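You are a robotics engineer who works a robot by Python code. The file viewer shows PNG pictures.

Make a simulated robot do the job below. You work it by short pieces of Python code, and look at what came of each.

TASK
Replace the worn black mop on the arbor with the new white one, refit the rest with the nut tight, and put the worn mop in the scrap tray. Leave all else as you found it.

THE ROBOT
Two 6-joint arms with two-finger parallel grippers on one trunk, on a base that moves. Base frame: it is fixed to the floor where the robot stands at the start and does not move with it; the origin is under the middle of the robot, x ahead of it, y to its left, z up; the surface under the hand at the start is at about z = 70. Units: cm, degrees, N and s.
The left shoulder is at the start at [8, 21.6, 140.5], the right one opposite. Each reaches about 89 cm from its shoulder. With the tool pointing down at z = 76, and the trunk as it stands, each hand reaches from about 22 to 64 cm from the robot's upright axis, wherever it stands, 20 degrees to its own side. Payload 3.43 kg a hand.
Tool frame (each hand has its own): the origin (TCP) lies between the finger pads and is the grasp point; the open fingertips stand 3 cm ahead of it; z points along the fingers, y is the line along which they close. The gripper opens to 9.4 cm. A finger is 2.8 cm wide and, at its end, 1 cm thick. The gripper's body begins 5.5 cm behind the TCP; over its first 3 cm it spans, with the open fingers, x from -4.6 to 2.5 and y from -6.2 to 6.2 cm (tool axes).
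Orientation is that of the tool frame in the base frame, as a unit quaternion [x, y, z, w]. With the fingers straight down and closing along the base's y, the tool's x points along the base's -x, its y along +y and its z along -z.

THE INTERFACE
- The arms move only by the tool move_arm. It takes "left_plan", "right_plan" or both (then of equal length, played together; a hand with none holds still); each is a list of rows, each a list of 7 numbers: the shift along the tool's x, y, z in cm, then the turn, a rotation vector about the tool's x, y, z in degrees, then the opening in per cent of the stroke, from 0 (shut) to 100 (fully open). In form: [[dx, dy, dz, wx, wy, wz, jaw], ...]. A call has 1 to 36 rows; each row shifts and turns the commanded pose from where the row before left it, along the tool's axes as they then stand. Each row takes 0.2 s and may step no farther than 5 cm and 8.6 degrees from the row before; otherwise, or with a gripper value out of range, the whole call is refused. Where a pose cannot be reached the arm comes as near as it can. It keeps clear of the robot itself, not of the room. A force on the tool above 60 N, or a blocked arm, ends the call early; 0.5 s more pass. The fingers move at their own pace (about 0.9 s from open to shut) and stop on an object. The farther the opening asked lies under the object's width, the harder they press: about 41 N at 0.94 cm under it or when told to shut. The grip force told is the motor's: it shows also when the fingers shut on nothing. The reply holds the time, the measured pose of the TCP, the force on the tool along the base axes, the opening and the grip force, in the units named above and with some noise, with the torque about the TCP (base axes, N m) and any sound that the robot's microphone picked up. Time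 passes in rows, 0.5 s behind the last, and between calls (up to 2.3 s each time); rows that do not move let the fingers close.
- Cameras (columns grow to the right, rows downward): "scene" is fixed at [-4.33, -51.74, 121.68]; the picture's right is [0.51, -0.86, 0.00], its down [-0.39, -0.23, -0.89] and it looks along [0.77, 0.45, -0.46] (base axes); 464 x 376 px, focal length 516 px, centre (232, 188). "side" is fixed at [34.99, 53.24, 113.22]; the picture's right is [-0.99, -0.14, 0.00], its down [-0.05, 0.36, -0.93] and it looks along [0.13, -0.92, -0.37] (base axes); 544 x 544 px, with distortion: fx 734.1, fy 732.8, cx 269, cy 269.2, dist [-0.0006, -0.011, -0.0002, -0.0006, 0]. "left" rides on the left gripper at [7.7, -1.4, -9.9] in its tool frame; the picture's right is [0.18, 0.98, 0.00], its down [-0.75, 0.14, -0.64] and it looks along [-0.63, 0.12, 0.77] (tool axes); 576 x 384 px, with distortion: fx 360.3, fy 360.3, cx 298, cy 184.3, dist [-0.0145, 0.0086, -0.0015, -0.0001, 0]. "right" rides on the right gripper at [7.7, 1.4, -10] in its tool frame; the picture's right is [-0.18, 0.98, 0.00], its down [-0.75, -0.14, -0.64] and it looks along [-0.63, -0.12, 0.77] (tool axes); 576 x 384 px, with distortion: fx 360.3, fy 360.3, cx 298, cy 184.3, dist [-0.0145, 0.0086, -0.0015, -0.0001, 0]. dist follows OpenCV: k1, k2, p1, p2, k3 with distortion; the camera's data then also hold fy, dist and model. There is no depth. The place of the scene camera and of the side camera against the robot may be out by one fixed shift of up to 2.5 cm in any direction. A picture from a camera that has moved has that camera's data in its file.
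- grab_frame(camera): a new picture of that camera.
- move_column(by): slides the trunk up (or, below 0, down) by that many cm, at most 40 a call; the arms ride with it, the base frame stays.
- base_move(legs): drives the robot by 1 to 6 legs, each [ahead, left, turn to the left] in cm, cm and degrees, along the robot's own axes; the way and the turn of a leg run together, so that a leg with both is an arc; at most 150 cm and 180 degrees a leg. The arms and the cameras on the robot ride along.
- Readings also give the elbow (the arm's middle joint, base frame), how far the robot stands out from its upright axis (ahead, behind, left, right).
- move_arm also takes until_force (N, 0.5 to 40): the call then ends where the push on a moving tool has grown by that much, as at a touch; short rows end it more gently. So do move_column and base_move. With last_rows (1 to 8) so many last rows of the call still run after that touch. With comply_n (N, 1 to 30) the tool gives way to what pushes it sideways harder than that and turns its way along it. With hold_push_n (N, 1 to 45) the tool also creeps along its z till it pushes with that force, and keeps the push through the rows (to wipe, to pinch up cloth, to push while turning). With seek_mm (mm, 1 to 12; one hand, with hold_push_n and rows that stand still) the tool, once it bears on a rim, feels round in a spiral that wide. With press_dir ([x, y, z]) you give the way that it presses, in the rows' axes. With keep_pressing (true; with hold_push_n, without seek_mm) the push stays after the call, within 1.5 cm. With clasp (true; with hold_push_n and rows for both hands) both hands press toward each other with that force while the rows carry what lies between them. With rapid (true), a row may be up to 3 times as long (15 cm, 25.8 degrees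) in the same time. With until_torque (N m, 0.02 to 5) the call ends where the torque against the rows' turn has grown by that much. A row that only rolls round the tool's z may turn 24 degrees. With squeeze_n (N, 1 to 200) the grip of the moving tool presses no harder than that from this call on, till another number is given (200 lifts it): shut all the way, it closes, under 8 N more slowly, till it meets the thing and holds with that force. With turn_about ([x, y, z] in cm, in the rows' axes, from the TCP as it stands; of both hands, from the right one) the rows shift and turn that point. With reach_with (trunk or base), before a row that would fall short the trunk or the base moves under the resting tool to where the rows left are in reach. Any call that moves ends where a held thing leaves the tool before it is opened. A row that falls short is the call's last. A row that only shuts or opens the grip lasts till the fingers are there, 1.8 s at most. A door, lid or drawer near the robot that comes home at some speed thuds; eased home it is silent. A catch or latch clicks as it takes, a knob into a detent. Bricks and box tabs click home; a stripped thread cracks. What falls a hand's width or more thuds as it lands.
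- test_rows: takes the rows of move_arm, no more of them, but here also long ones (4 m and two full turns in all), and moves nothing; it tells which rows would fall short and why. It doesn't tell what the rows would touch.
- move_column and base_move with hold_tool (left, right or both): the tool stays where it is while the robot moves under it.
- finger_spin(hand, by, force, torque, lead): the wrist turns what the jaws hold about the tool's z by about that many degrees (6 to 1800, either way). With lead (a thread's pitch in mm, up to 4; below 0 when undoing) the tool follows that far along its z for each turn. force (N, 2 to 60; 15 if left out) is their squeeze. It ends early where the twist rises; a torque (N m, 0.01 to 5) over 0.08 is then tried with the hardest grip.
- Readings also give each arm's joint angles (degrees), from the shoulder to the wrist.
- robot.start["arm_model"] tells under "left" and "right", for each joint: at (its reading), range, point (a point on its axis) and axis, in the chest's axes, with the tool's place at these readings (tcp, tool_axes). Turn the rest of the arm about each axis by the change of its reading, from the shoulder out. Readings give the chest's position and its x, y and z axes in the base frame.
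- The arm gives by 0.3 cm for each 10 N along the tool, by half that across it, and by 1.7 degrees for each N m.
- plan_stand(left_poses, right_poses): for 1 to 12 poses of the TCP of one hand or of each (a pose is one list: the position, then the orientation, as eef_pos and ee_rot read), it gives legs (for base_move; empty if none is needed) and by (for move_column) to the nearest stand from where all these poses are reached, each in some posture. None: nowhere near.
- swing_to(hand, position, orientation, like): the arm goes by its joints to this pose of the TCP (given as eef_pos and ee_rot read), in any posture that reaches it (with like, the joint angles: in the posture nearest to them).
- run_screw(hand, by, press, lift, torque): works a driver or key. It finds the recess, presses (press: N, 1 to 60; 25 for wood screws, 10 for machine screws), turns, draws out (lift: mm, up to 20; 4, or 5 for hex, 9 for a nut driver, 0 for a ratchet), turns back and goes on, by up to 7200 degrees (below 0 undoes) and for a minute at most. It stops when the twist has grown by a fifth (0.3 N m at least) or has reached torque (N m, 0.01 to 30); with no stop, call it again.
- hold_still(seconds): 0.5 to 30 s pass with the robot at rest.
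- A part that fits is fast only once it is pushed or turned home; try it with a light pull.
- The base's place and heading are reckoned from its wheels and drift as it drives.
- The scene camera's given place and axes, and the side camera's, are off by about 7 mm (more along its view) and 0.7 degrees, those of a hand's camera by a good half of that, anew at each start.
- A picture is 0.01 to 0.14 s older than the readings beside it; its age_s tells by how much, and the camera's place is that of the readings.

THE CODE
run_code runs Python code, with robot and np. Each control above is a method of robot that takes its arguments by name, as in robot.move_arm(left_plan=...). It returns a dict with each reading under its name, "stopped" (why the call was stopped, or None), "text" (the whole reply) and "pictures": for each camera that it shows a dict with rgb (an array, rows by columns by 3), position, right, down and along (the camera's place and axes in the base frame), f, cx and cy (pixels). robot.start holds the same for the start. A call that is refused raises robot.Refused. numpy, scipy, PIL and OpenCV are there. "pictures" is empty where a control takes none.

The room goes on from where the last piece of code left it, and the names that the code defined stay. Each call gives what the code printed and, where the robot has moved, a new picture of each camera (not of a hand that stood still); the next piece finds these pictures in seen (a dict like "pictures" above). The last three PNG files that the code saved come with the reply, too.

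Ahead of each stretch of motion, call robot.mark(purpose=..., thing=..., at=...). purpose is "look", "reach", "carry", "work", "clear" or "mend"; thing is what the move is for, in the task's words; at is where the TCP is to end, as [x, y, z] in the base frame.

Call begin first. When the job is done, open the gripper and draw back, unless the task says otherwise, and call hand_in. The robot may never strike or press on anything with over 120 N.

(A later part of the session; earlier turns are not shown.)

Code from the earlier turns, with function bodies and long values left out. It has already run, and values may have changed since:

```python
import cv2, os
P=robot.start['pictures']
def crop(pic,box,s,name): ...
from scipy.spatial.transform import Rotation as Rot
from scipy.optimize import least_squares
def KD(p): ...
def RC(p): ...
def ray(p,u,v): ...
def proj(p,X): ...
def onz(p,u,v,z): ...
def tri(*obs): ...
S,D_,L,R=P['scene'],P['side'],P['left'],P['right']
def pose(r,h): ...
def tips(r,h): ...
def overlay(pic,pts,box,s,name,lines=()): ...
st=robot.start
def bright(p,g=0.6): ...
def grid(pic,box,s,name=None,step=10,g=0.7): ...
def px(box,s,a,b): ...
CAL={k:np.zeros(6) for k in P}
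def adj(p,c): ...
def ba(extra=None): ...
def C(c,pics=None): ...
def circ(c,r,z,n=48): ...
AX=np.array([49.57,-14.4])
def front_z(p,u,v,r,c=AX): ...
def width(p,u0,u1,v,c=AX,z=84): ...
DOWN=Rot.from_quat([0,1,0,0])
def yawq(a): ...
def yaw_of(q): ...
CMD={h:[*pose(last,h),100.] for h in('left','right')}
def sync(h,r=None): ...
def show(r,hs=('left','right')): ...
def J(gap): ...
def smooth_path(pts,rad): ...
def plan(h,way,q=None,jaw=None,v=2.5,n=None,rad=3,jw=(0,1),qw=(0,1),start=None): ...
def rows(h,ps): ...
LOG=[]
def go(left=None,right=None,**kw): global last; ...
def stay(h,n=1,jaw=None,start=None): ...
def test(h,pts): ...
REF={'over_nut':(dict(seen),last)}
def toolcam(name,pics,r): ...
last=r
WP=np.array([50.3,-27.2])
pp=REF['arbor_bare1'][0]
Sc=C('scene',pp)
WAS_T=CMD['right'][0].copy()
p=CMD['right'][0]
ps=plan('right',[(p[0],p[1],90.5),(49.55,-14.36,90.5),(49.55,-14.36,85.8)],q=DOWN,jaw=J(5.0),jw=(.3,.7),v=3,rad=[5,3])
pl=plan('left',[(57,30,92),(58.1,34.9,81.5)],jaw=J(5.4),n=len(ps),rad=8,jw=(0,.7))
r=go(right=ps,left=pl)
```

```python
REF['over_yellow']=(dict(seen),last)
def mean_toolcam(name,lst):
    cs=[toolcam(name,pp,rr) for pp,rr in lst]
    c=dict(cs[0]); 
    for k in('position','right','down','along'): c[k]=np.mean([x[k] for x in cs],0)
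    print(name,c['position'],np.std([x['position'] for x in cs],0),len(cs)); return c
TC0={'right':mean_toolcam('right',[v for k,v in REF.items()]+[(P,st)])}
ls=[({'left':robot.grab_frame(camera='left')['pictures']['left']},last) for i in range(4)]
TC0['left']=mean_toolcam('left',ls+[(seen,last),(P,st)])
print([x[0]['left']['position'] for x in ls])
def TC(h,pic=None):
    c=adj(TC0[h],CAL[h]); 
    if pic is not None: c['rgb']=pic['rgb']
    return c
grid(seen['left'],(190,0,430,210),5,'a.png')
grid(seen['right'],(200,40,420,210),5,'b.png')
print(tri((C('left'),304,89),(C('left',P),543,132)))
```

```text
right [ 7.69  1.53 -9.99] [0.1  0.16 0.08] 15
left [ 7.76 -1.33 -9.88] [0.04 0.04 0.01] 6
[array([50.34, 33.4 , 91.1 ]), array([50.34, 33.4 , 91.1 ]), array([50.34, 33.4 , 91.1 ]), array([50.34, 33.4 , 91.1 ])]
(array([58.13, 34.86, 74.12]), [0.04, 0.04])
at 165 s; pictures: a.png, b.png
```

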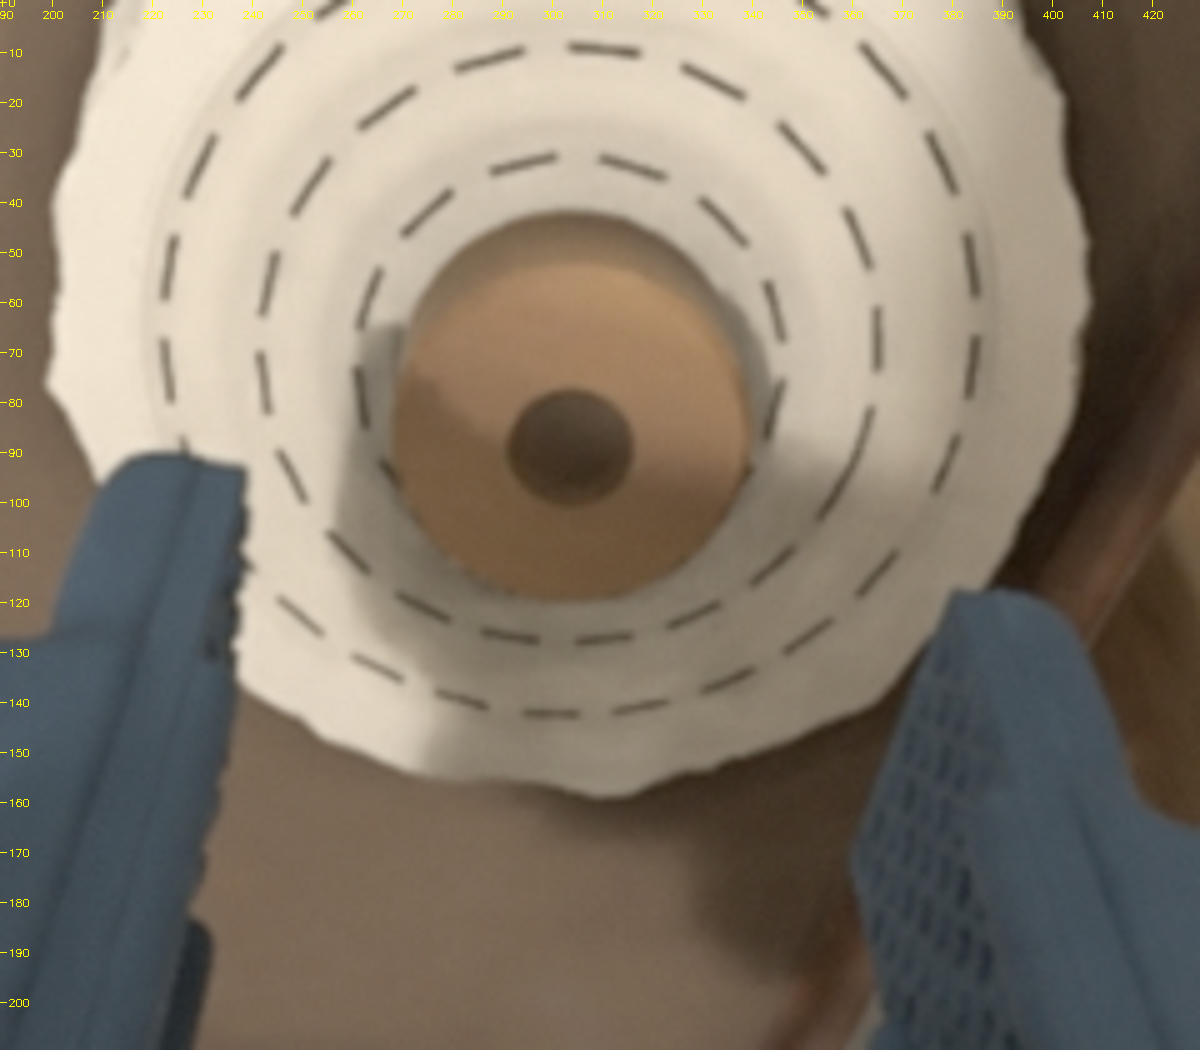

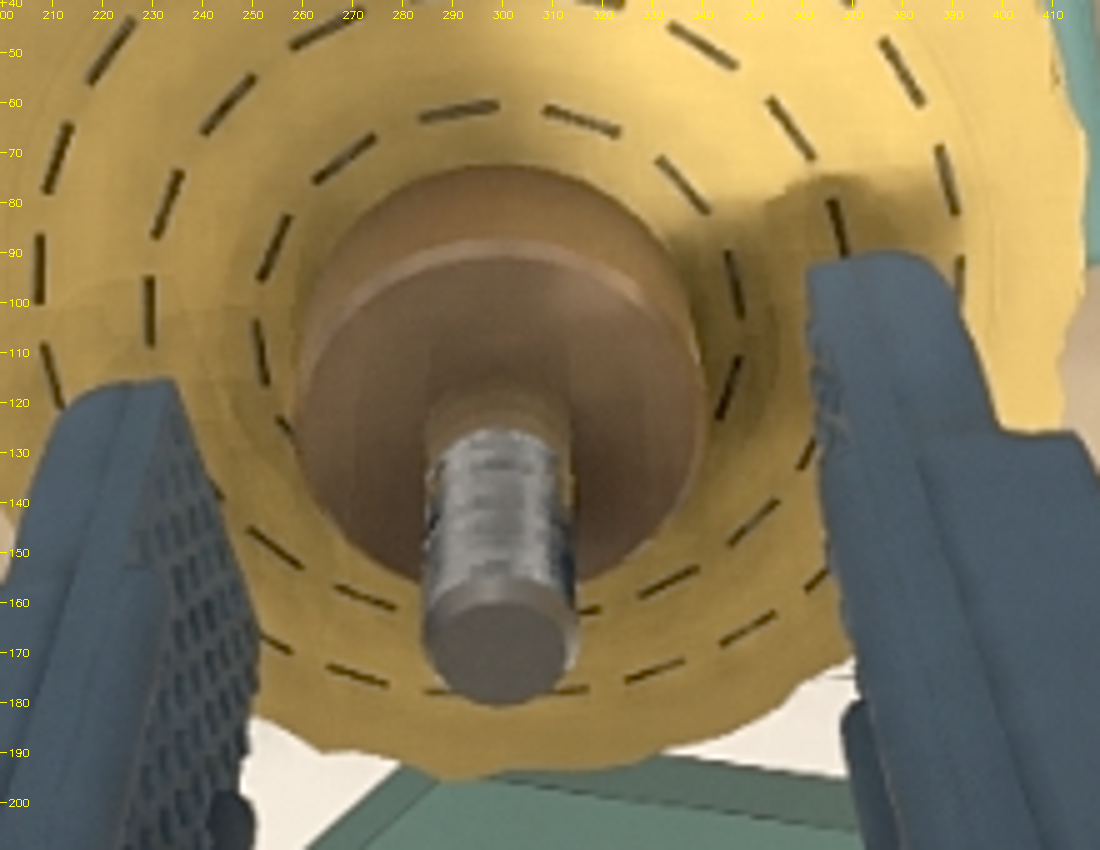

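```python
NOM={'right':np.array([7.7,1.45,-10.]),'left':np.array([7.7,-1.4,-9.9])}
for h in NOM: TC0[h]['position']=NOM[h]
def tt(gap,i,w=1.39): return np.array([[x,s*(gap/2+t),3] for s in (1,-1) for t in (0,1) for x in (w,-w)])[i]
FO={'right':[(9.41,(100,50),3,{0:(955,100),1:(952,287),4:(252,222),5:(321,373)}),
 (6.11,(190,0),5,{0:(928,457),1:(941,757),4:(158,590),5:(253,850)}),
 (5.41,(210,40),6,{0:(941,315),4:(119,459),5:(226,780)}),
 (5.0,(200,40),5,{0:(808,269),4:(174,379),5:(259,650)})],
'left':[(9.39,(100,0),3,{0:(987,378),1:(912,532),4:(256,254),5:(258,430)}),
 (5.36,(190,0),5,{4:(245,467),0:(952,591),1:(850,865)})]}
TCAL={}
for h in FO:
    def f(x):
        c=adj(TC0[h],x[:6]); r=list(x[:6]/np.array([.3,.3,.3,.35,.35,.35]))+[x[6]/.05,x[7]/.05]
        for g,b,s,d in FO[h]:
            for i,a in d.items(): r+=list((proj(c,tt(g+x[6],i,1.39+x[7]))-px(b,s,*a))/.7)
        return np.array(r)
    s=least_squares(f,np.zeros(8)); TCAL[h]=s.x[:6]; print(h,s.x,s.fun.round(1),adj(TC0[h],s.x[:6])['position'])
def TC(h,pic=None):
    c=adj(TC0[h],TCAL[h])
    if pic is not None: c['rgb']=pic['rgb']
    return c
def circ_fit(cam,uvs,r=None,z=None):
    uvs=np.array(uvs,float)
    def f(x):
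        zz=z if z is not None else x[2]; rr=r if r is not None else x[2]
        return [np.linalg.norm(onz(cam,u,v,zz)[:2]-x[:2])-rr for u,v in uvs]
    s=least_squares(f,[0,0,2.]); return s.x,np.abs(s.fun).max()
# arbor tip and hubs in tool frame
for k,uv in [('over_washer',(305,144)),('grip_washer',(304,178.5)),('over_yellow',px((200,40),5,499,653))]:
    p,q=pose(REF[k][1],'right'); X=onz(TC('right'),*uv,p[2]-85.35); print(k,X,p+q.apply(X))
for k,uv,zz in [('grip_nut',px((210,40),6,553,703),85.55),('nut_off',px((230,50),4.5,327,502),86.7),('nut_slip',px((230,50),4.5,328,394),86.2)]:
    p,q=pose(REF[k][1],'right'); X=onz(TC('right'),*uv,p[2]-zz); print(k,X,p+q.apply(X))
hub=[px((190,0),5,*a) for a in[(391,430),(751,440),(570,603),(440,550),(700,548)]]
for z in(6.9,7.1,7.3): print(z,circ_fit(TC('left'),hub,z=z),onz(TC('left'),*px((190,0),5,570,447),z))
hub=[px((200,40),5,*a) for a in[(293,420),(707,415),(500,241),(360,290),(640,288),(370,547),(640,540)]]
for z in(3.3,3.5): print(z,circ_fit(TC('right'),hub,z=z))
```

```text
right [-0.15 -0.19 -0.13 -0.11  0.13  0.2   0.09  0.  ] [-0.5 -0.6 -0.4 -0.3  0.4  0.6  1.7  0.1  0.9  1.4 -0.2 -1.3 -1.1 -0.4 -0.9  2.3 -0.3  0.4  0.4 -1.2 -0.  -0.9  0.5  1.3 -0.8  1.   0.1 -0.7  1.1
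 -0.3 -0.9  0.4 -0.1 -0.9  1.4 -1.2] [ 7.96  1.35 -9.98]
left [-0.23 -0.29  0.39 -0.08  0.29  0.15  0.07 -0.05] [-0.8 -1.   1.3 -0.2  0.8  0.4  1.4 -1.1 -0.3  0.5 -0.2  1.1 -0.7 -0.9 -0.3  1.4  1.6  0.4 -0.4 -0.4  0.1 -2.3] [ 7.63 -1.62 -9.41]
over_washer [0.16 0.13 1.97] [ 49.37 -14.34  85.35]
grip_washer [ 0.07  0.06 -0.07] [ 49.51 -14.43  85.35]
over_yellow [ 0.2  -0.08  0.28] [ 49.5  -14.41  85.35]
grip_nut [0.18 0.   1.11] [ 49.35 -14.43  85.55]
nut_off [0.12 0.01 0.92] [ 49.66 -14.45  86.7 ]
nut_slip [0.07 0.02 2.65] [ 49.44 -14.33  86.2 ]
6.9 (array([ 0.19, -0.04,  1.73]), np.float64(0.013153985037659188)) [ 0.16 -0.04  6.9 ]
7.1 (array([ 0.1 , -0.02,  1.75]), np.float64(0.013315251898704084)) [ 0.07 -0.02  7.1 ]
7.3 (array([ 0.01, -0.01,  1.78]), np.float64(0.013476518907208579)) [-0.03 -0.    7.3 ]
3.3 (array([ 0.27, -0.06,  1.7 ]), np.float64(0.046854876559749625))
3.5 (array([ 0.16, -0.08,  1.73]), np.float64(0.047560609537863785))
at 165 s; pictures: none, as the robot has not moved
```

```python
p=CMD['right'][0]
ps=plan('right',[p+[-.1,-.07,-1.83]],n=4)
ps+=stay('right',1,jaw=0,start=ps[-1]); ps+=stay('right',3,start=ps[-1])
r=go(right=ps)
```

```text
t 167.4 stopped None chest z 140.53
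  right [ 49.63 -14.44  83.97] yaw/tilt [-0.23  0.11  0.11] F [-0.3, 0.4, 0.4] T [0.04, -0.01, 0.02] gap 3.5 grip 17.9 q [-9.7, 10.7, 0.0, 83.9, 0.1, -94.8, 9.9]
  > right joints allow a turn about the tool's z of: [160.0, -180.0]
at 167 s; pictures: scene, right, side
```

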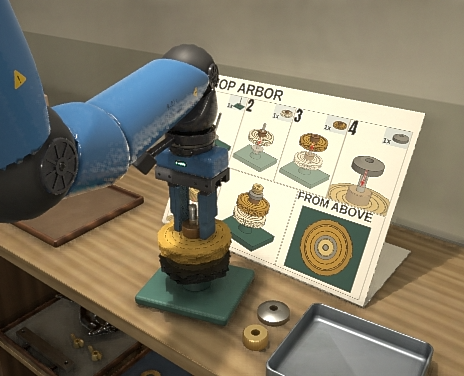

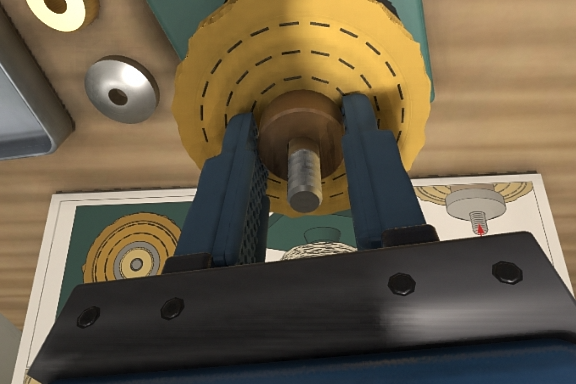

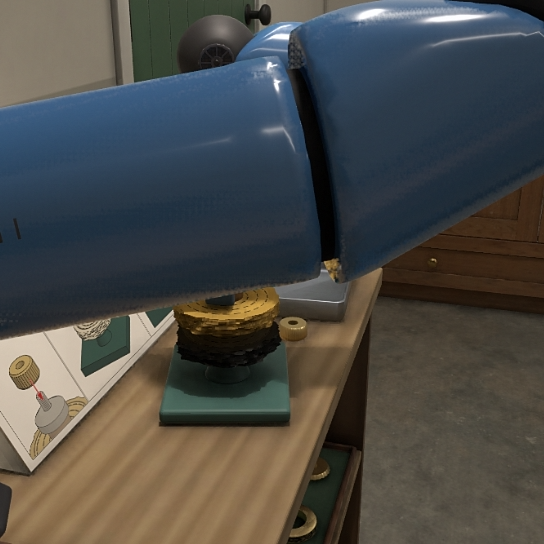

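```python
REF['grip_yellow']=(dict(seen),last); YEL_G=CMD['right'][0].copy()
YP=np.array([48,1.5])
robot.mark(purpose='carry',thing='yellow mop',at=[*YP,75.4])
p=CMD['right'][0]
r=go(right=plan('right',[p+[0,0,7.9]],n=12),until_force=12)
```

```text
t 171.1 stopped None chest z 140.53
  right [ 49.6  -14.54  91.91] yaw/tilt [-0.23  0.11  0.11] F [-0.5, 0.9, -1.4] T [0.02, 0.04, 0.0] gap 3.5 grip 18.1 q [-9.6, 11.6, 0.0, 97.0, 0.1, -108.8, 9.9]
  > right joints allow a turn about the tool's z of: [160.0, -180.0]
at 171 s; pictures: scene, right, side
```

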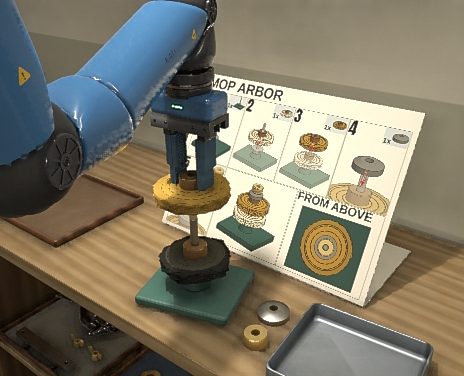

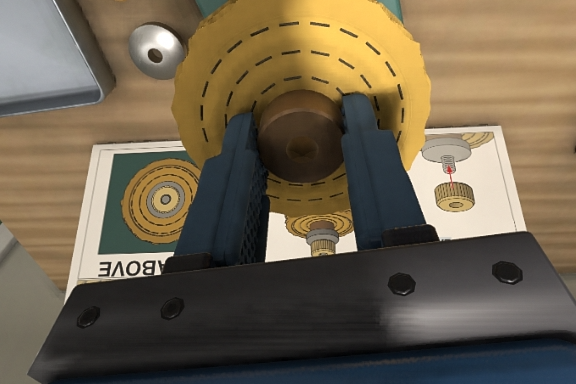

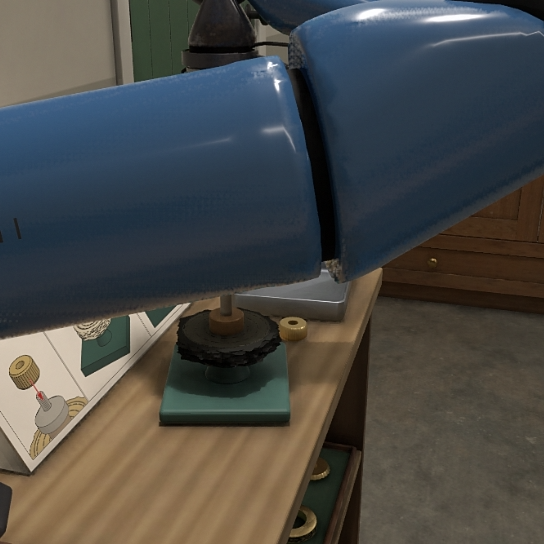

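```python
REF['yellow_clear']=(dict(seen),last)
ls=[circ(AX,1.75,78.4),circ(AX,1.75,76.7),circ(AX,.6,78.4)]
overlay(bright(C('side')),[],(170,285,290,385),8,'a.png',ls)
zb=front_z(C('side'),227,334,1.75); print('hub foot',zb)
p=CMD['right'][0]
r=go(right=plan('right',[p+[0,0,.8],(*YP,92.6),(*YP,76.5)],v=2.8,rad=[.8,5]))
p=CMD['right'][0]
r=go(right=plan('right',[(p[0],p[1],74.8)],n=7),until_force=3)
```

```text
hub foot 77.0487918392285
t 174.6 stopped None chest z 140.53
  right [48.28  1.5  76.6 ] yaw/tilt [-0.23  0.11  0.11] F [0.5, 0.7, -1.7] T [-0.03, 0.02, -0.03] gap 3.5 grip 18.5 q [-29.8, 21.0, 0.0, 55.5, 0.2, -76.6, 29.9]
  > right joints allow a turn about the tool's z of: [140.0, -200.0]
t 176.5 stopped stopped in row 7 (right hand): the force on the tool changed by as much as was asked; the commanded pose now lies on the row's line, as far along as the tool got chest z 140.52
  right [48.2   1.55 75.11] yaw/tilt [-0.23  0.11  0.11] F [0.2, 0.1, -1.0] T [-0.03, 0.04, -0.03] gap 3.47 grip 18.6 q [-29.8, 22.1, 0.0, 51.2, 0.2, -73.4, 30.0]
  > right joints allow a turn about the tool's z of: [140.0, -200.0]
  > stopped in row 7 (right hand): the force on the tool changed by as much as was asked; the commanded pose now lies on the row's line, as far along as the tool got
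at 177 s; pictures: scene, right, side, a.png
```

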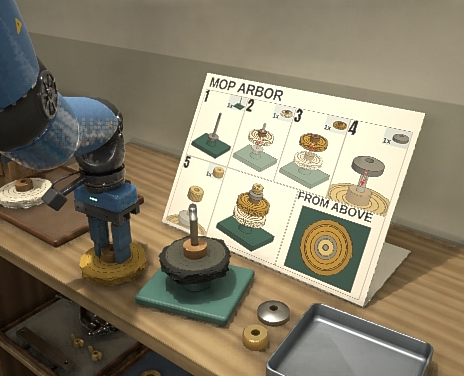

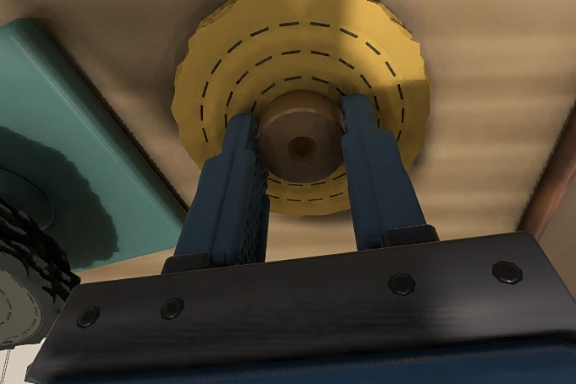

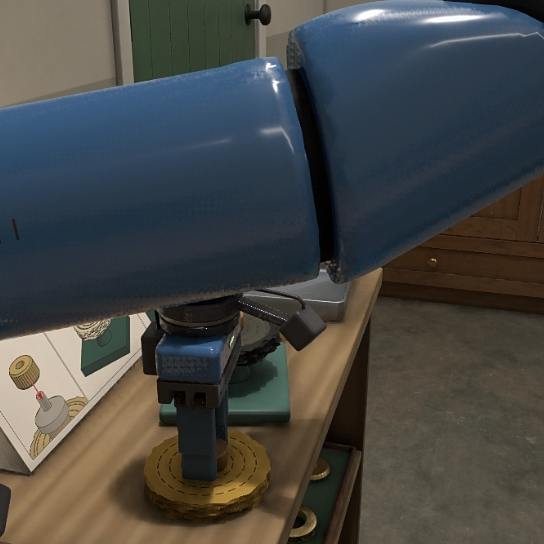

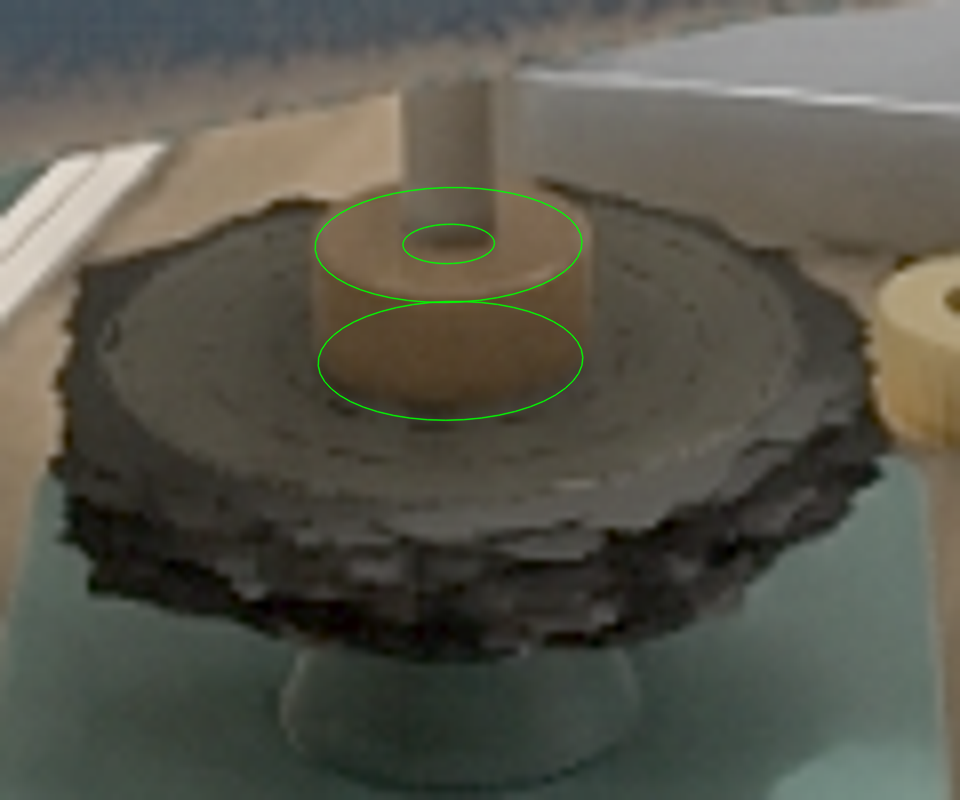

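```python
REF['yellow_down']=(dict(seen),last)
CMD['right'][0]=np.array([48.22,1.52,75.15]); CMD['right'][1]=Rot.from_euler('zyx',[-0.2,0.1,0.1],degrees=True)*DOWN
YEL_T=CMD['right'][0].copy()
robot.mark(purpose='clear',thing='yellow mop',at=[*YEL_T[:2],79])
p=CMD['right'][0]
r=go(right=stay('right',2,jaw=J(5.0)))
robot.mark(purpose='reach',thing='worn black mop',at=[49.55,-14.42,80.3])
ps=plan('right',[(p[0],p[1],90.8),(49.55,-14.42,90.8),(49.55,-14.42,82.2)],q=DOWN,v=3,rad=[6,2])
q=CMD['left'][0]
pl=plan('left',[q+[-.06,0,-3.5]],jaw=J(5.0),n=len(ps))
r=go(right=ps,left=pl)
```

```text
t 177.5 stopped None chest z 140.53
  right [48.22  1.63 75.21] yaw/tilt [-0.23  0.11  0.11] F [0.0, 0.0, 0.0] T [-0.02, 0.0, -0.01] gap 4.98 grip 0.0 q [-29.8, 22.0, 0.0, 51.3, 0.2, -73.4, 30.0]
  > right joints allow a turn about the tool's z of: [140.0, -200.0]
t 181.3 stopped None chest z 140.53
  left [57.96 34.76 77.83] yaw/tilt [-0.11  0.11  0.11] F [0.4, 0.2, -0.9] T [-0.01, -0.01, -0.04] gap 5.06 grip 0.1 q [14.8, 33.1, 0.0, 38.0, -0.1, -71.1, -14.9]
  right [ 49.58 -14.49  82.25] yaw/tilt [-0.23  0.23  0.12] F [-0.8, 0.0, 0.9] T [0.01, -0.01, 0.0] gap 4.98 grip 0.2 q [-9.7, 10.8, 0.0, 80.7, 0.1, -91.7, 9.9]
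  > left joints allow a turn about the tool's z of: [150.0, -180.0]
  > right joints allow a turn about the tool's z of: [160.0, -180.0]
at 181 s; pictures: scene, right, left, side
```

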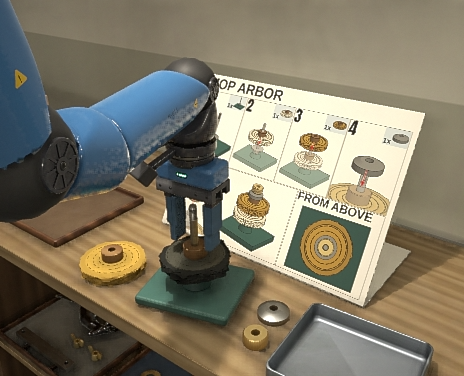

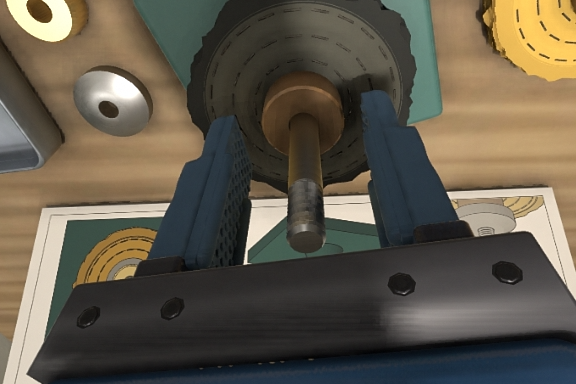

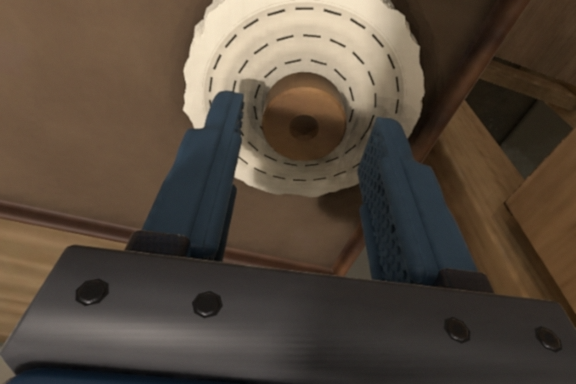

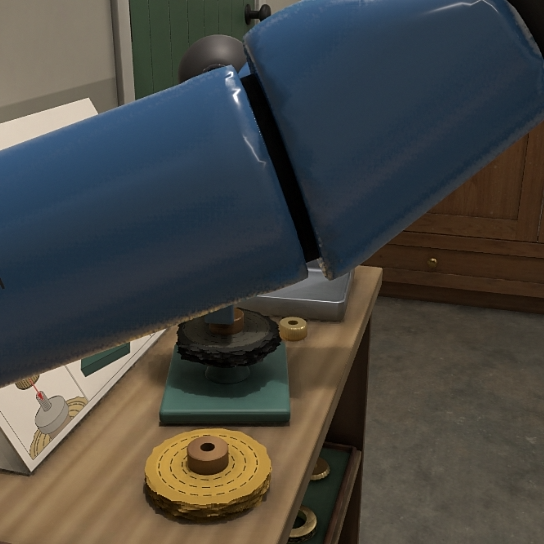

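```python
REF['over_black']=(dict(seen),last)
def edge_fit(cam,c0,r0,z,angs,w=.25,sign=0,name=None,free='r',box=(220,40,390,210)):
    # fit a circle (tool frame, plane z) to the strongest radial colour edge
    im=cv2.GaussianBlur(cam['rgb'].astype(np.float32),(0,0),.7); c=np.array(c0,float); r=r0
    for it in range(2):
        uvs=[]
        for a in np.radians(angs):
            rs=np.linspace(r-w,r+w,41); X=np.c_[c[0]+rs*np.cos(a),c[1]+rs*np.sin(a),np.full(41,z)]
            uv=proj(cam,X).astype(np.float32); v=cv2.remap(im,uv[None,:,0],uv[None,:,1],cv2.INTER_CUBIC)[0]
            g=np.gradient(v,axis=0); g=np.linalg.norm(g,axis=1) if sign==0 else sign*g.sum(1)
            g=np.convolve(g,np.ones(3),'same'); uvs.append(uv[np.argmax(g)])
        XY=np.array([onz(cam,*u,z)[:2] for u in uvs])
        s=least_squares(lambda x:np.linalg.norm(XY-x[:2],axis=1)-(x[2] if free=='r' else r0),[*c,r],loss='soft_l1',f_scale=.02); c,r=s.x[:2],(s.x[2] if free=='r' else r0)
    if name: overlay(bright(cam),np.c_[XY,np.full(len(XY),z)],box,6,name,[circ(c,r,z)])
    return np.r_[c,r],np.median(np.abs(s.fun))
print(edge_fit(TC('left',seen['left']),(0,0),1.75,3.68,[*range(120,241,10),*range(-50,51,10)],name='a.png'))
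print(edge_fit(TC('left',seen['left']),(0,0),.63,3.68,range(0,360,20),w=.2))
print(edge_fit(TC('right',seen['right']),(.1,0),1.75,3.7,[*range(-140,141,10)],w=.2,name='b.png'))
print(onz(TC('right'),306,241,82.25-85.35))
```

```text
(array([-0.01, -0.01,  1.77]), np.float64(0.017770439912635383))
(array([-0.06, -0.02,  0.61]), np.float64(0.011934495818740842))
(array([0.06, 0.02, 1.79]), np.float64(0.007613618696798996))
[ 0.21  0.11 -3.1 ]
at 181 s; pictures: a.png, b.png
```

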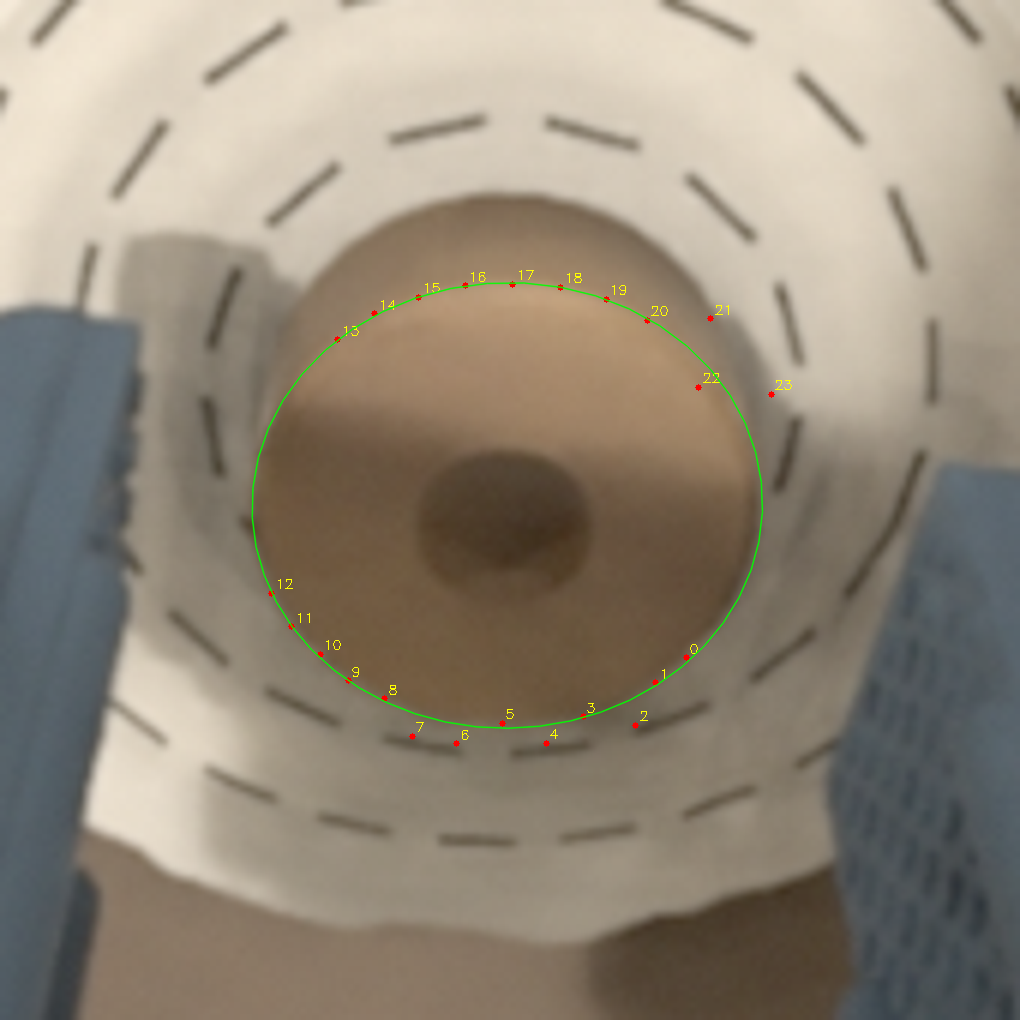

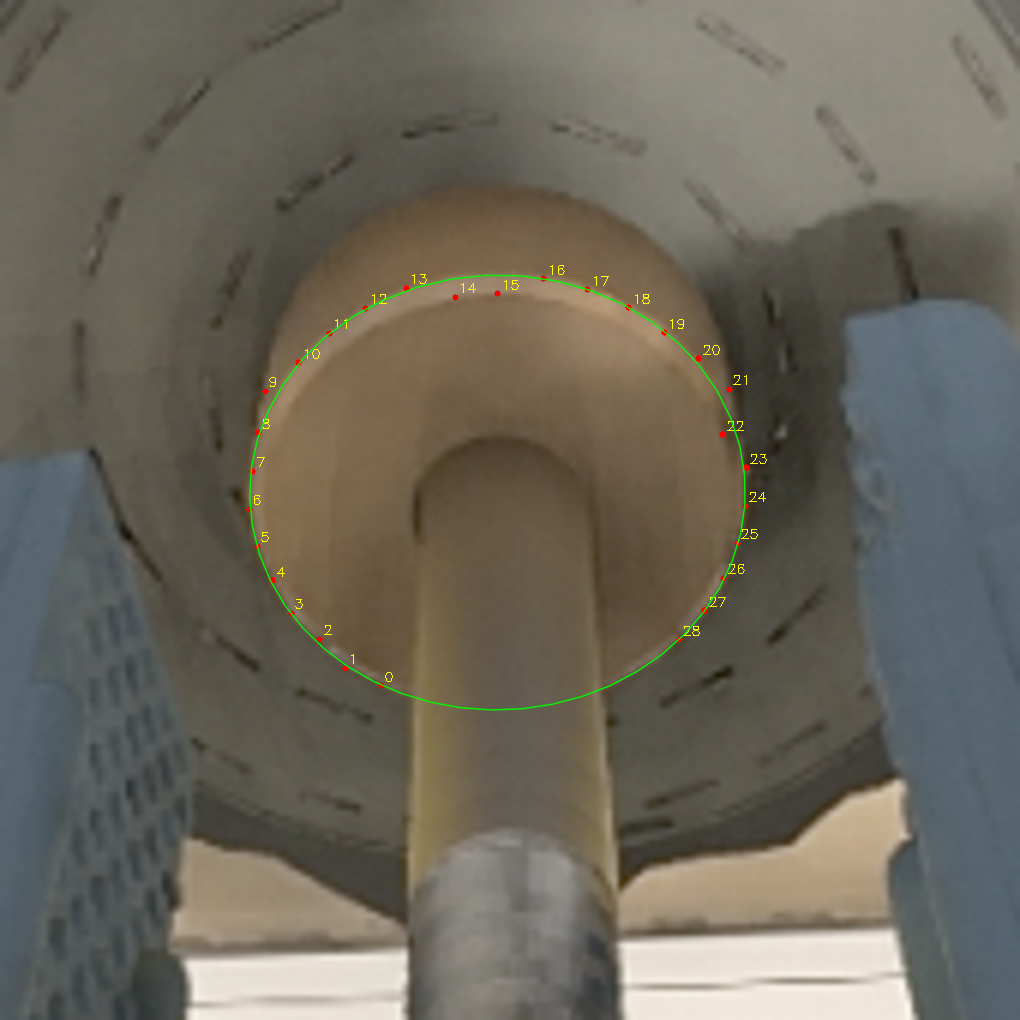

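```python
def down_grip(h,d,n=4):
    ps=plan(h,[CMD[h][0]+np.array(d)],n=n)
    ps+=stay(h,1,jaw=0,start=ps[-1]); ps+=stay(h,3,start=ps[-1]); return ps
r=go(right=down_grip('right',[-.02,.04,-1.85]),left=down_grip('left',[.03,0,-1.9]),squeeze_n=20)
```

```text
t 184.2 stopped None chest z 140.53
  left [58.07 34.71 75.81] yaw/tilt [-0.23 -0.    0.11] F [1.3, 1.0, 0.2] T [-0.03, 0.01, 0.0] gap 3.51 grip 20.1 q [14.6, 37.4, 0.0, 25.8, -0.2, -63.1, -14.7]
  right [ 49.59 -14.35  80.29] yaw/tilt [-0.23 -0.    0.23] F [0.6, 0.1, 0.0] T [-0.02, 0.01, 0.01] gap 3.48 grip 19.0 q [-9.7, 11.0, 0.0, 77.0, 0.3, -87.8, 9.9]
  > left joints allow a turn about the tool's z of: [150.0, -180.0]
  > right joints allow a turn about the tool's z of: [160.0, -180.0]
at 184 s; pictures: scene, right, left, side
```

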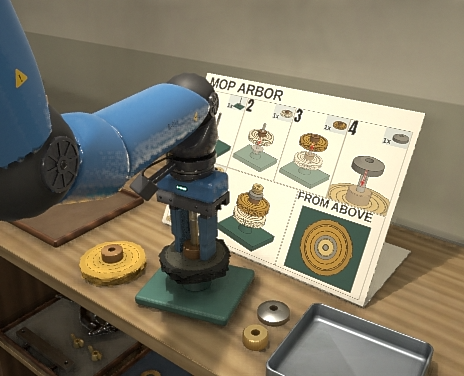

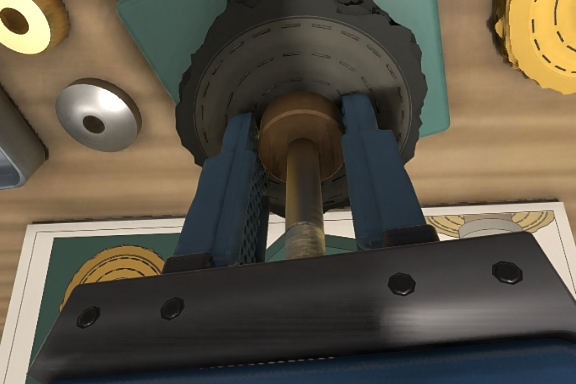

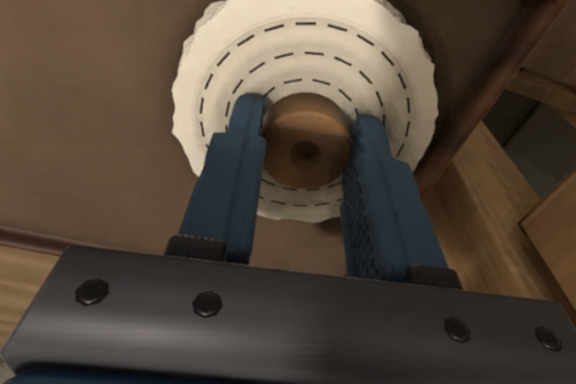

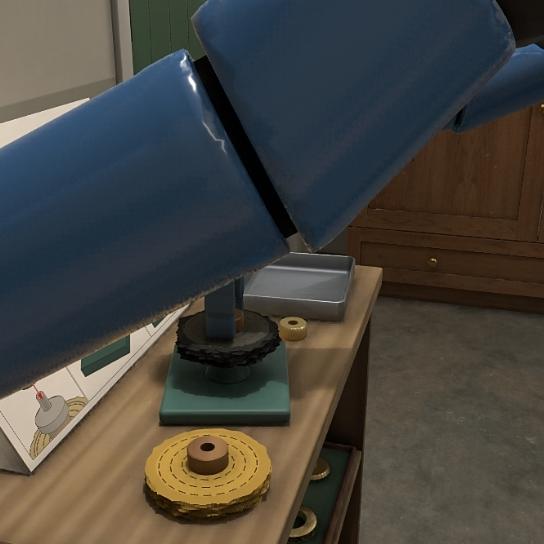

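```python
REF['grip_black']=(dict(seen),last)
robot.mark(purpose='carry',thing='worn black mop',at=[44.9,-40.5,75.8])
p=CMD['right'][0]; q=CMD['left'][0]
r=go(right=plan('right',[p+[0,0,11.6]],n=16),left=plan('left',[q+[0,0,4],q+[-1.5,-3,10.5]],n=16),until_force=12)
Sc=C('scene',P)
grid(REF['arbor_bare1'][0]['side'],(235,240,370,330),8,'a.png')
```

```text
t 189.4 stopped None chest z 140.53
  left [56.46 31.72 86.25] yaw/tilt [-0.23 -0.    0.11] F [-0.1, -0.4, -1.2] T [0.01, -0.05, 0.01] gap 3.51 grip 20.1 q [11.8, 23.0, 0.0, 70.5, -0.2, -93.3, -12.0]
  right [ 49.54 -14.19  91.89] yaw/tilt [-0.23 -0.    0.23] F [-0.1, 0.2, -0.4] T [-0.01, 0.0, 0.01] gap 3.48 grip 19.3 q [-9.7, 11.4, 0.0, 97.3, 0.3, -108.5, 10.0]
  > left joints allow a turn about the tool's z of: [160.0, -180.0]
  > right joints allow a turn about the tool's z of: [160.0, -180.0]
at 189 s; pictures: scene, right, left, side, a.png
```

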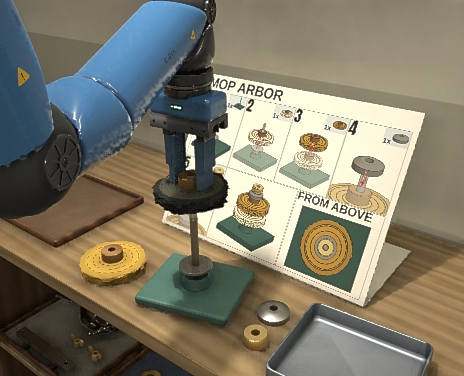

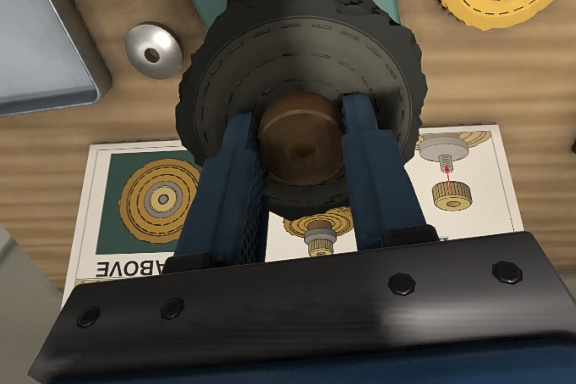

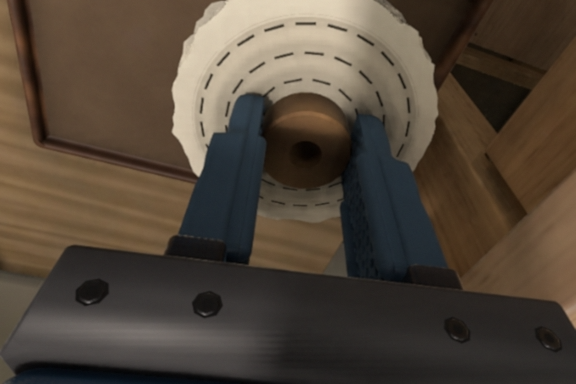

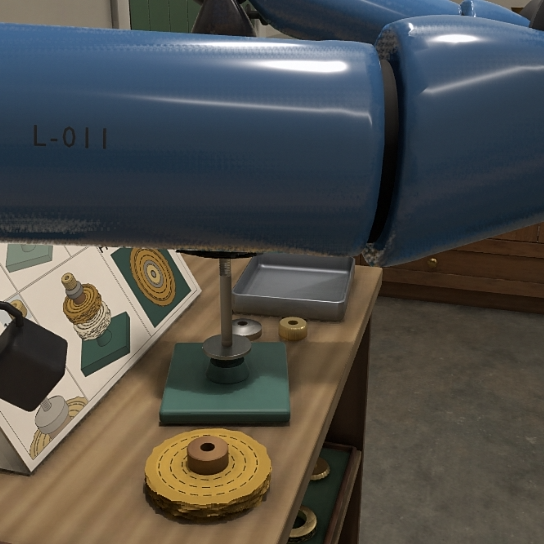

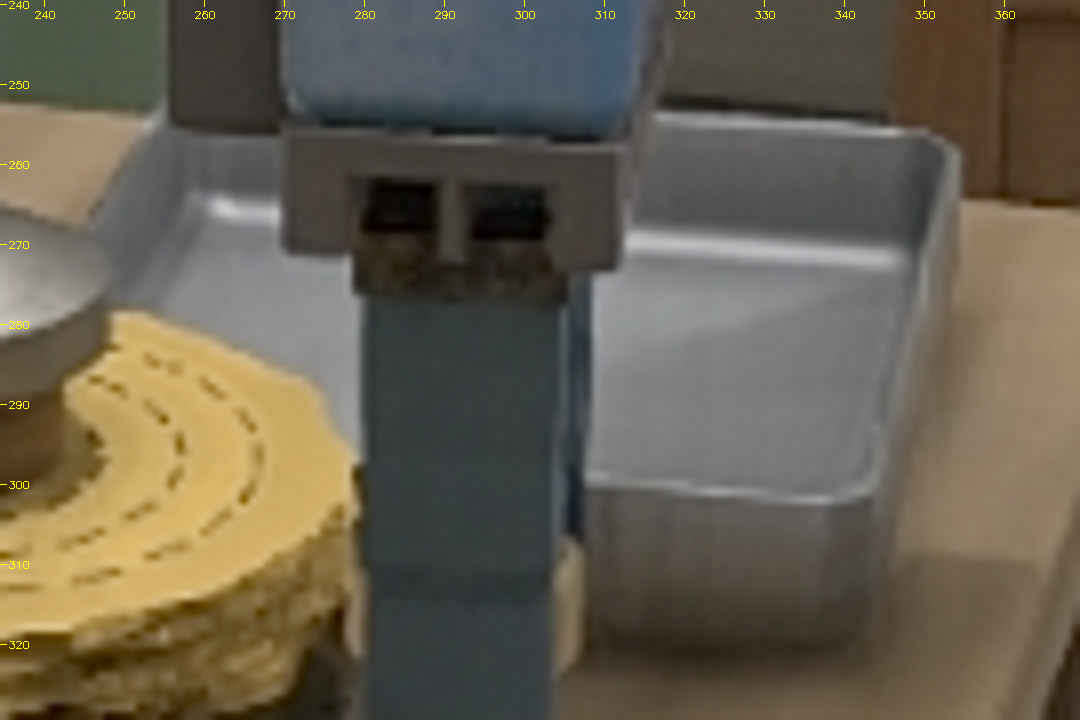

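```python
REF['black_clear']=(dict(seen),last)
p=CMD['right'][0]; q=CMD['left'][0]
SC=np.array([44.9,-40.4])
ps=plan('right',[p+[0,0,.7],(*SC,92.4),(*SC,77.3)],n=22,rad=[.7,8])
pl=plan('left',[(53,10,92.6),(49.62,-14.3,92.4)],n=22,rad=12)
t=robot.test_rows(right_plan=rows('right',ps),left_plan=rows('left',pl)); print(t['text'])
if 'fall short' not in t['text']:
    r=go(right=ps,left=pl)
```

```text
every row is in reach
t 194.2 stopped None chest z 140.56
  left [ 49.35 -14.41  91.72] yaw/tilt [-0.23 -0.    0.23] F [0.1, 0.5, -0.9] T [0.02, -0.02, -0.01] gap 3.51 grip 19.7 q [-41.1, 32.9, 0.0, 64.1, -0.3, -97.2, 40.8]
  right [ 45.   -40.55  77.19] yaw/tilt [-0.23  0.   -0.23] F [0.3, 0.5, -1.1] T [0.0, -0.04, -0.07] gap 3.48 grip 19.1 q [27.1, 10.9, 0.0, 71.5, -0.2, -82.4, -26.9]
  > left joints allow a turn about the tool's z of: [210.0, -130.0]
  > right joints allow a turn about the tool's z of: [200.0, -140.0]
at 194 s; pictures: scene, right, left, side
```

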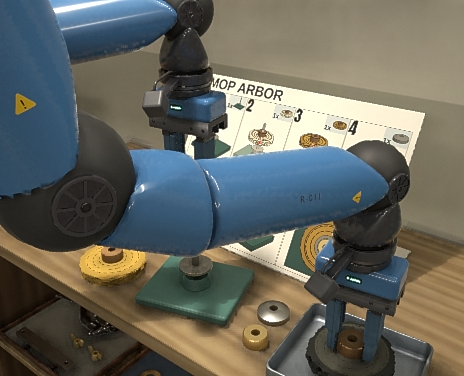

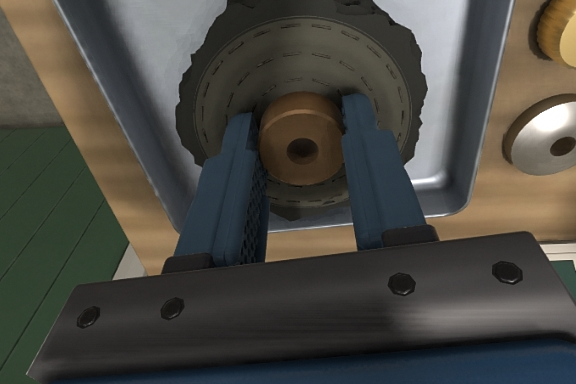

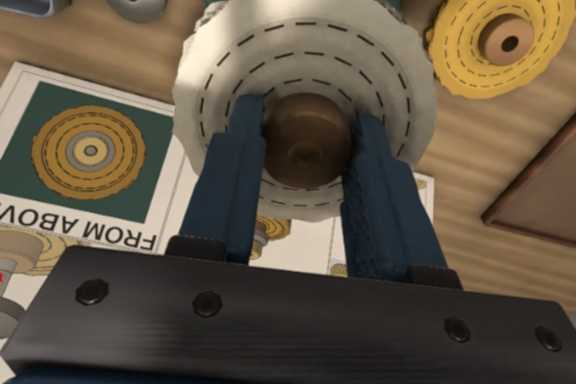

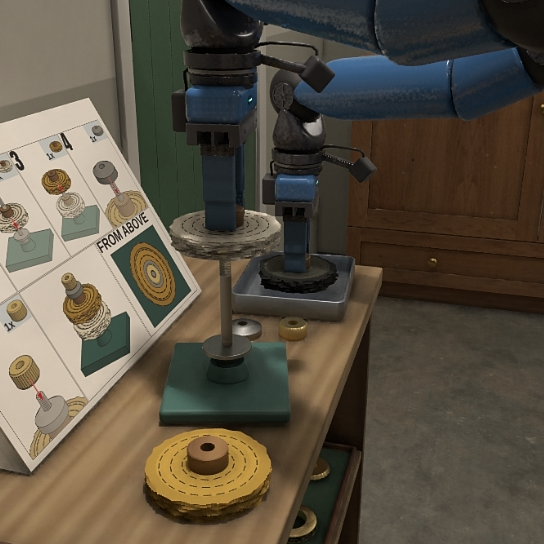

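```python
REF['white_hover0']=(dict(seen),last)
p=CMD['right'][0]
r=go(right=plan('right',[p+[0,0,-2.4]],n=8),until_force=3)
if r['stopped']:
    robot.mark(purpose='clear',thing='worn black mop',at=[47,-38.5,92])
    p=CMD['right'][0]
    ps=stay('right',2,jaw=J(5.9))
    ps+=plan('right',[p+[0,0,7],(47,-38.5,92)],q=DOWN,v=3,start=ps[-1])
    r=go(right=ps)
```

```text
t 196.2 stopped stopped in row 7 (right hand): the force on the tool changed by as much as was asked; the commanded pose now lies on the row's line, as far along as the tool got chest z 140.56
  right [ 45.05 -40.37  75.54] yaw/tilt [-0.23  0.11 -0.11] F [0.7, -0.1, -0.1] T [0.01, 0.0, 0.03] gap 3.48 grip 19.4 q [27.1, 11.7, 0.0, 67.3, -0.2, -79.0, -26.9]
  > right joints allow a turn about the tool's z of: [200.0, -140.0]
  > stopped in row 7 (right hand): the force on the tool changed by as much as was asked; the commanded pose now lies on the row's line, as far along as the tool got
t 199.2 stopped None chest z 140.57
  right [ 46.57 -38.52  92.12] yaw/tilt [ 0.12 -0.23  0.23] F [-0.5, -0.2, -0.1] T [-0.01, 0.02, 0.03] gap 5.9 grip 0.0 q [23.8, 11.6, 0.0, 97.3, 0.2, -108.8, -23.9]
  > right joints allow a turn about the tool's z of: [190.0, -140.0]
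at 199 s; pictures: scene, right, side
```

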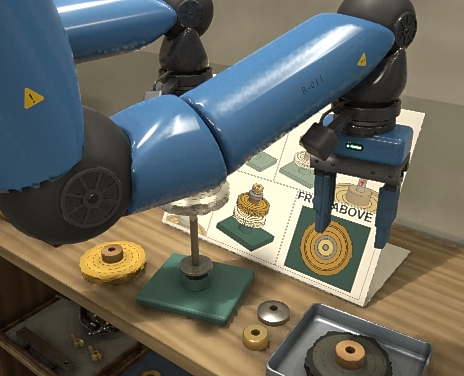

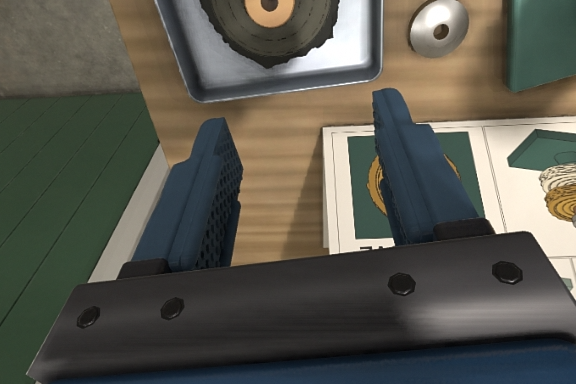

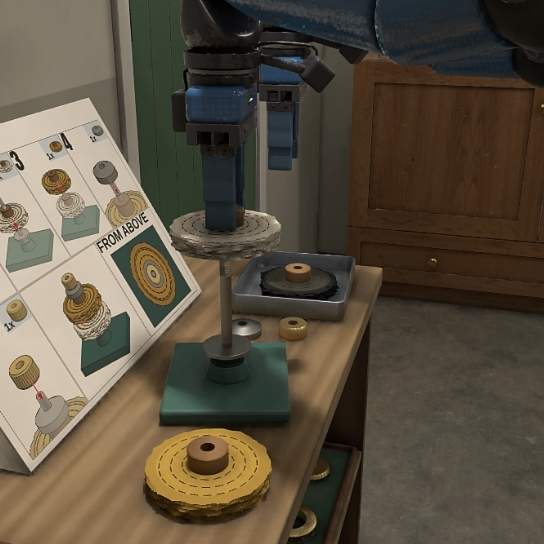

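```python
lp=[np.array(x['left_eef_pos']) for x in LOG[-3:]]; print(lp,np.mean(lp,0))
fr=[robot.grab_frame(camera='side')['pictures']['side'] for i in range(4)]
sd=adj(fr[0],CAL['side']); sd['rgb']=np.mean([f['rgb'] for f in fr],0).astype(np.uint8)
lpm=np.mean(lp,0)
fake={'left_eef_pos':lpm,'left_ee_rot':last['left_ee_rot'],'left_finger_gap':3.55}
zt=lpm[2]-1.7
ls=[circ(AX,1.78,zt),circ(AX,1.78,zt-1.6),circ(AX,.6,82),circ(AX,.6,79),circ(AX,4.3,zt-1.6)]
overlay(bright(sd),tips(fake,'left'),(165,190,290,310),9,'a.png',ls)
lf=robot.grab_frame(camera='left')['pictures']['left']
print(edge_fit(TC('left',lf),(0,0),1.75,1.7,[*range(130,231,10),*range(-40,41,10)],w=.15,name='b.png',box=(230,60,390,220)))
print(edge_fit(TC('left',lf),(0,0),.62,1.7,range(0,360,20),w=.15))
print(edge_fit(TC('left',REF['grip_black'][0]['left']),(0,0),.62,1.7,range(0,360,20),w=.15))
print(edge_fit(TC('left',REF['grip_black'][0]['left']),(0,0),1.75,1.7,[*range(130,231,10),*range(-40,41,10)],w=.15))
```

```text
[array([ 49.35, -14.41,  91.72]), array([ 49.37, -14.39,  91.71]), array([ 49.34, -14.39,  91.73])] [ 49.35 -14.4   91.72]
(array([-0.05,  0.01,  1.69]), np.float64(0.013819880428322273))
(array([-0.03, -0.01,  0.61]), np.float64(0.02771645483775914))
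(array([-0.04,  0.  ,  0.62]), np.float64(0.007605560150389656))
(array([ 0.03, -0.  ,  1.77]), np.float64(0.03700431384567826))
at 199 s; pictures: a.png, b.png
```

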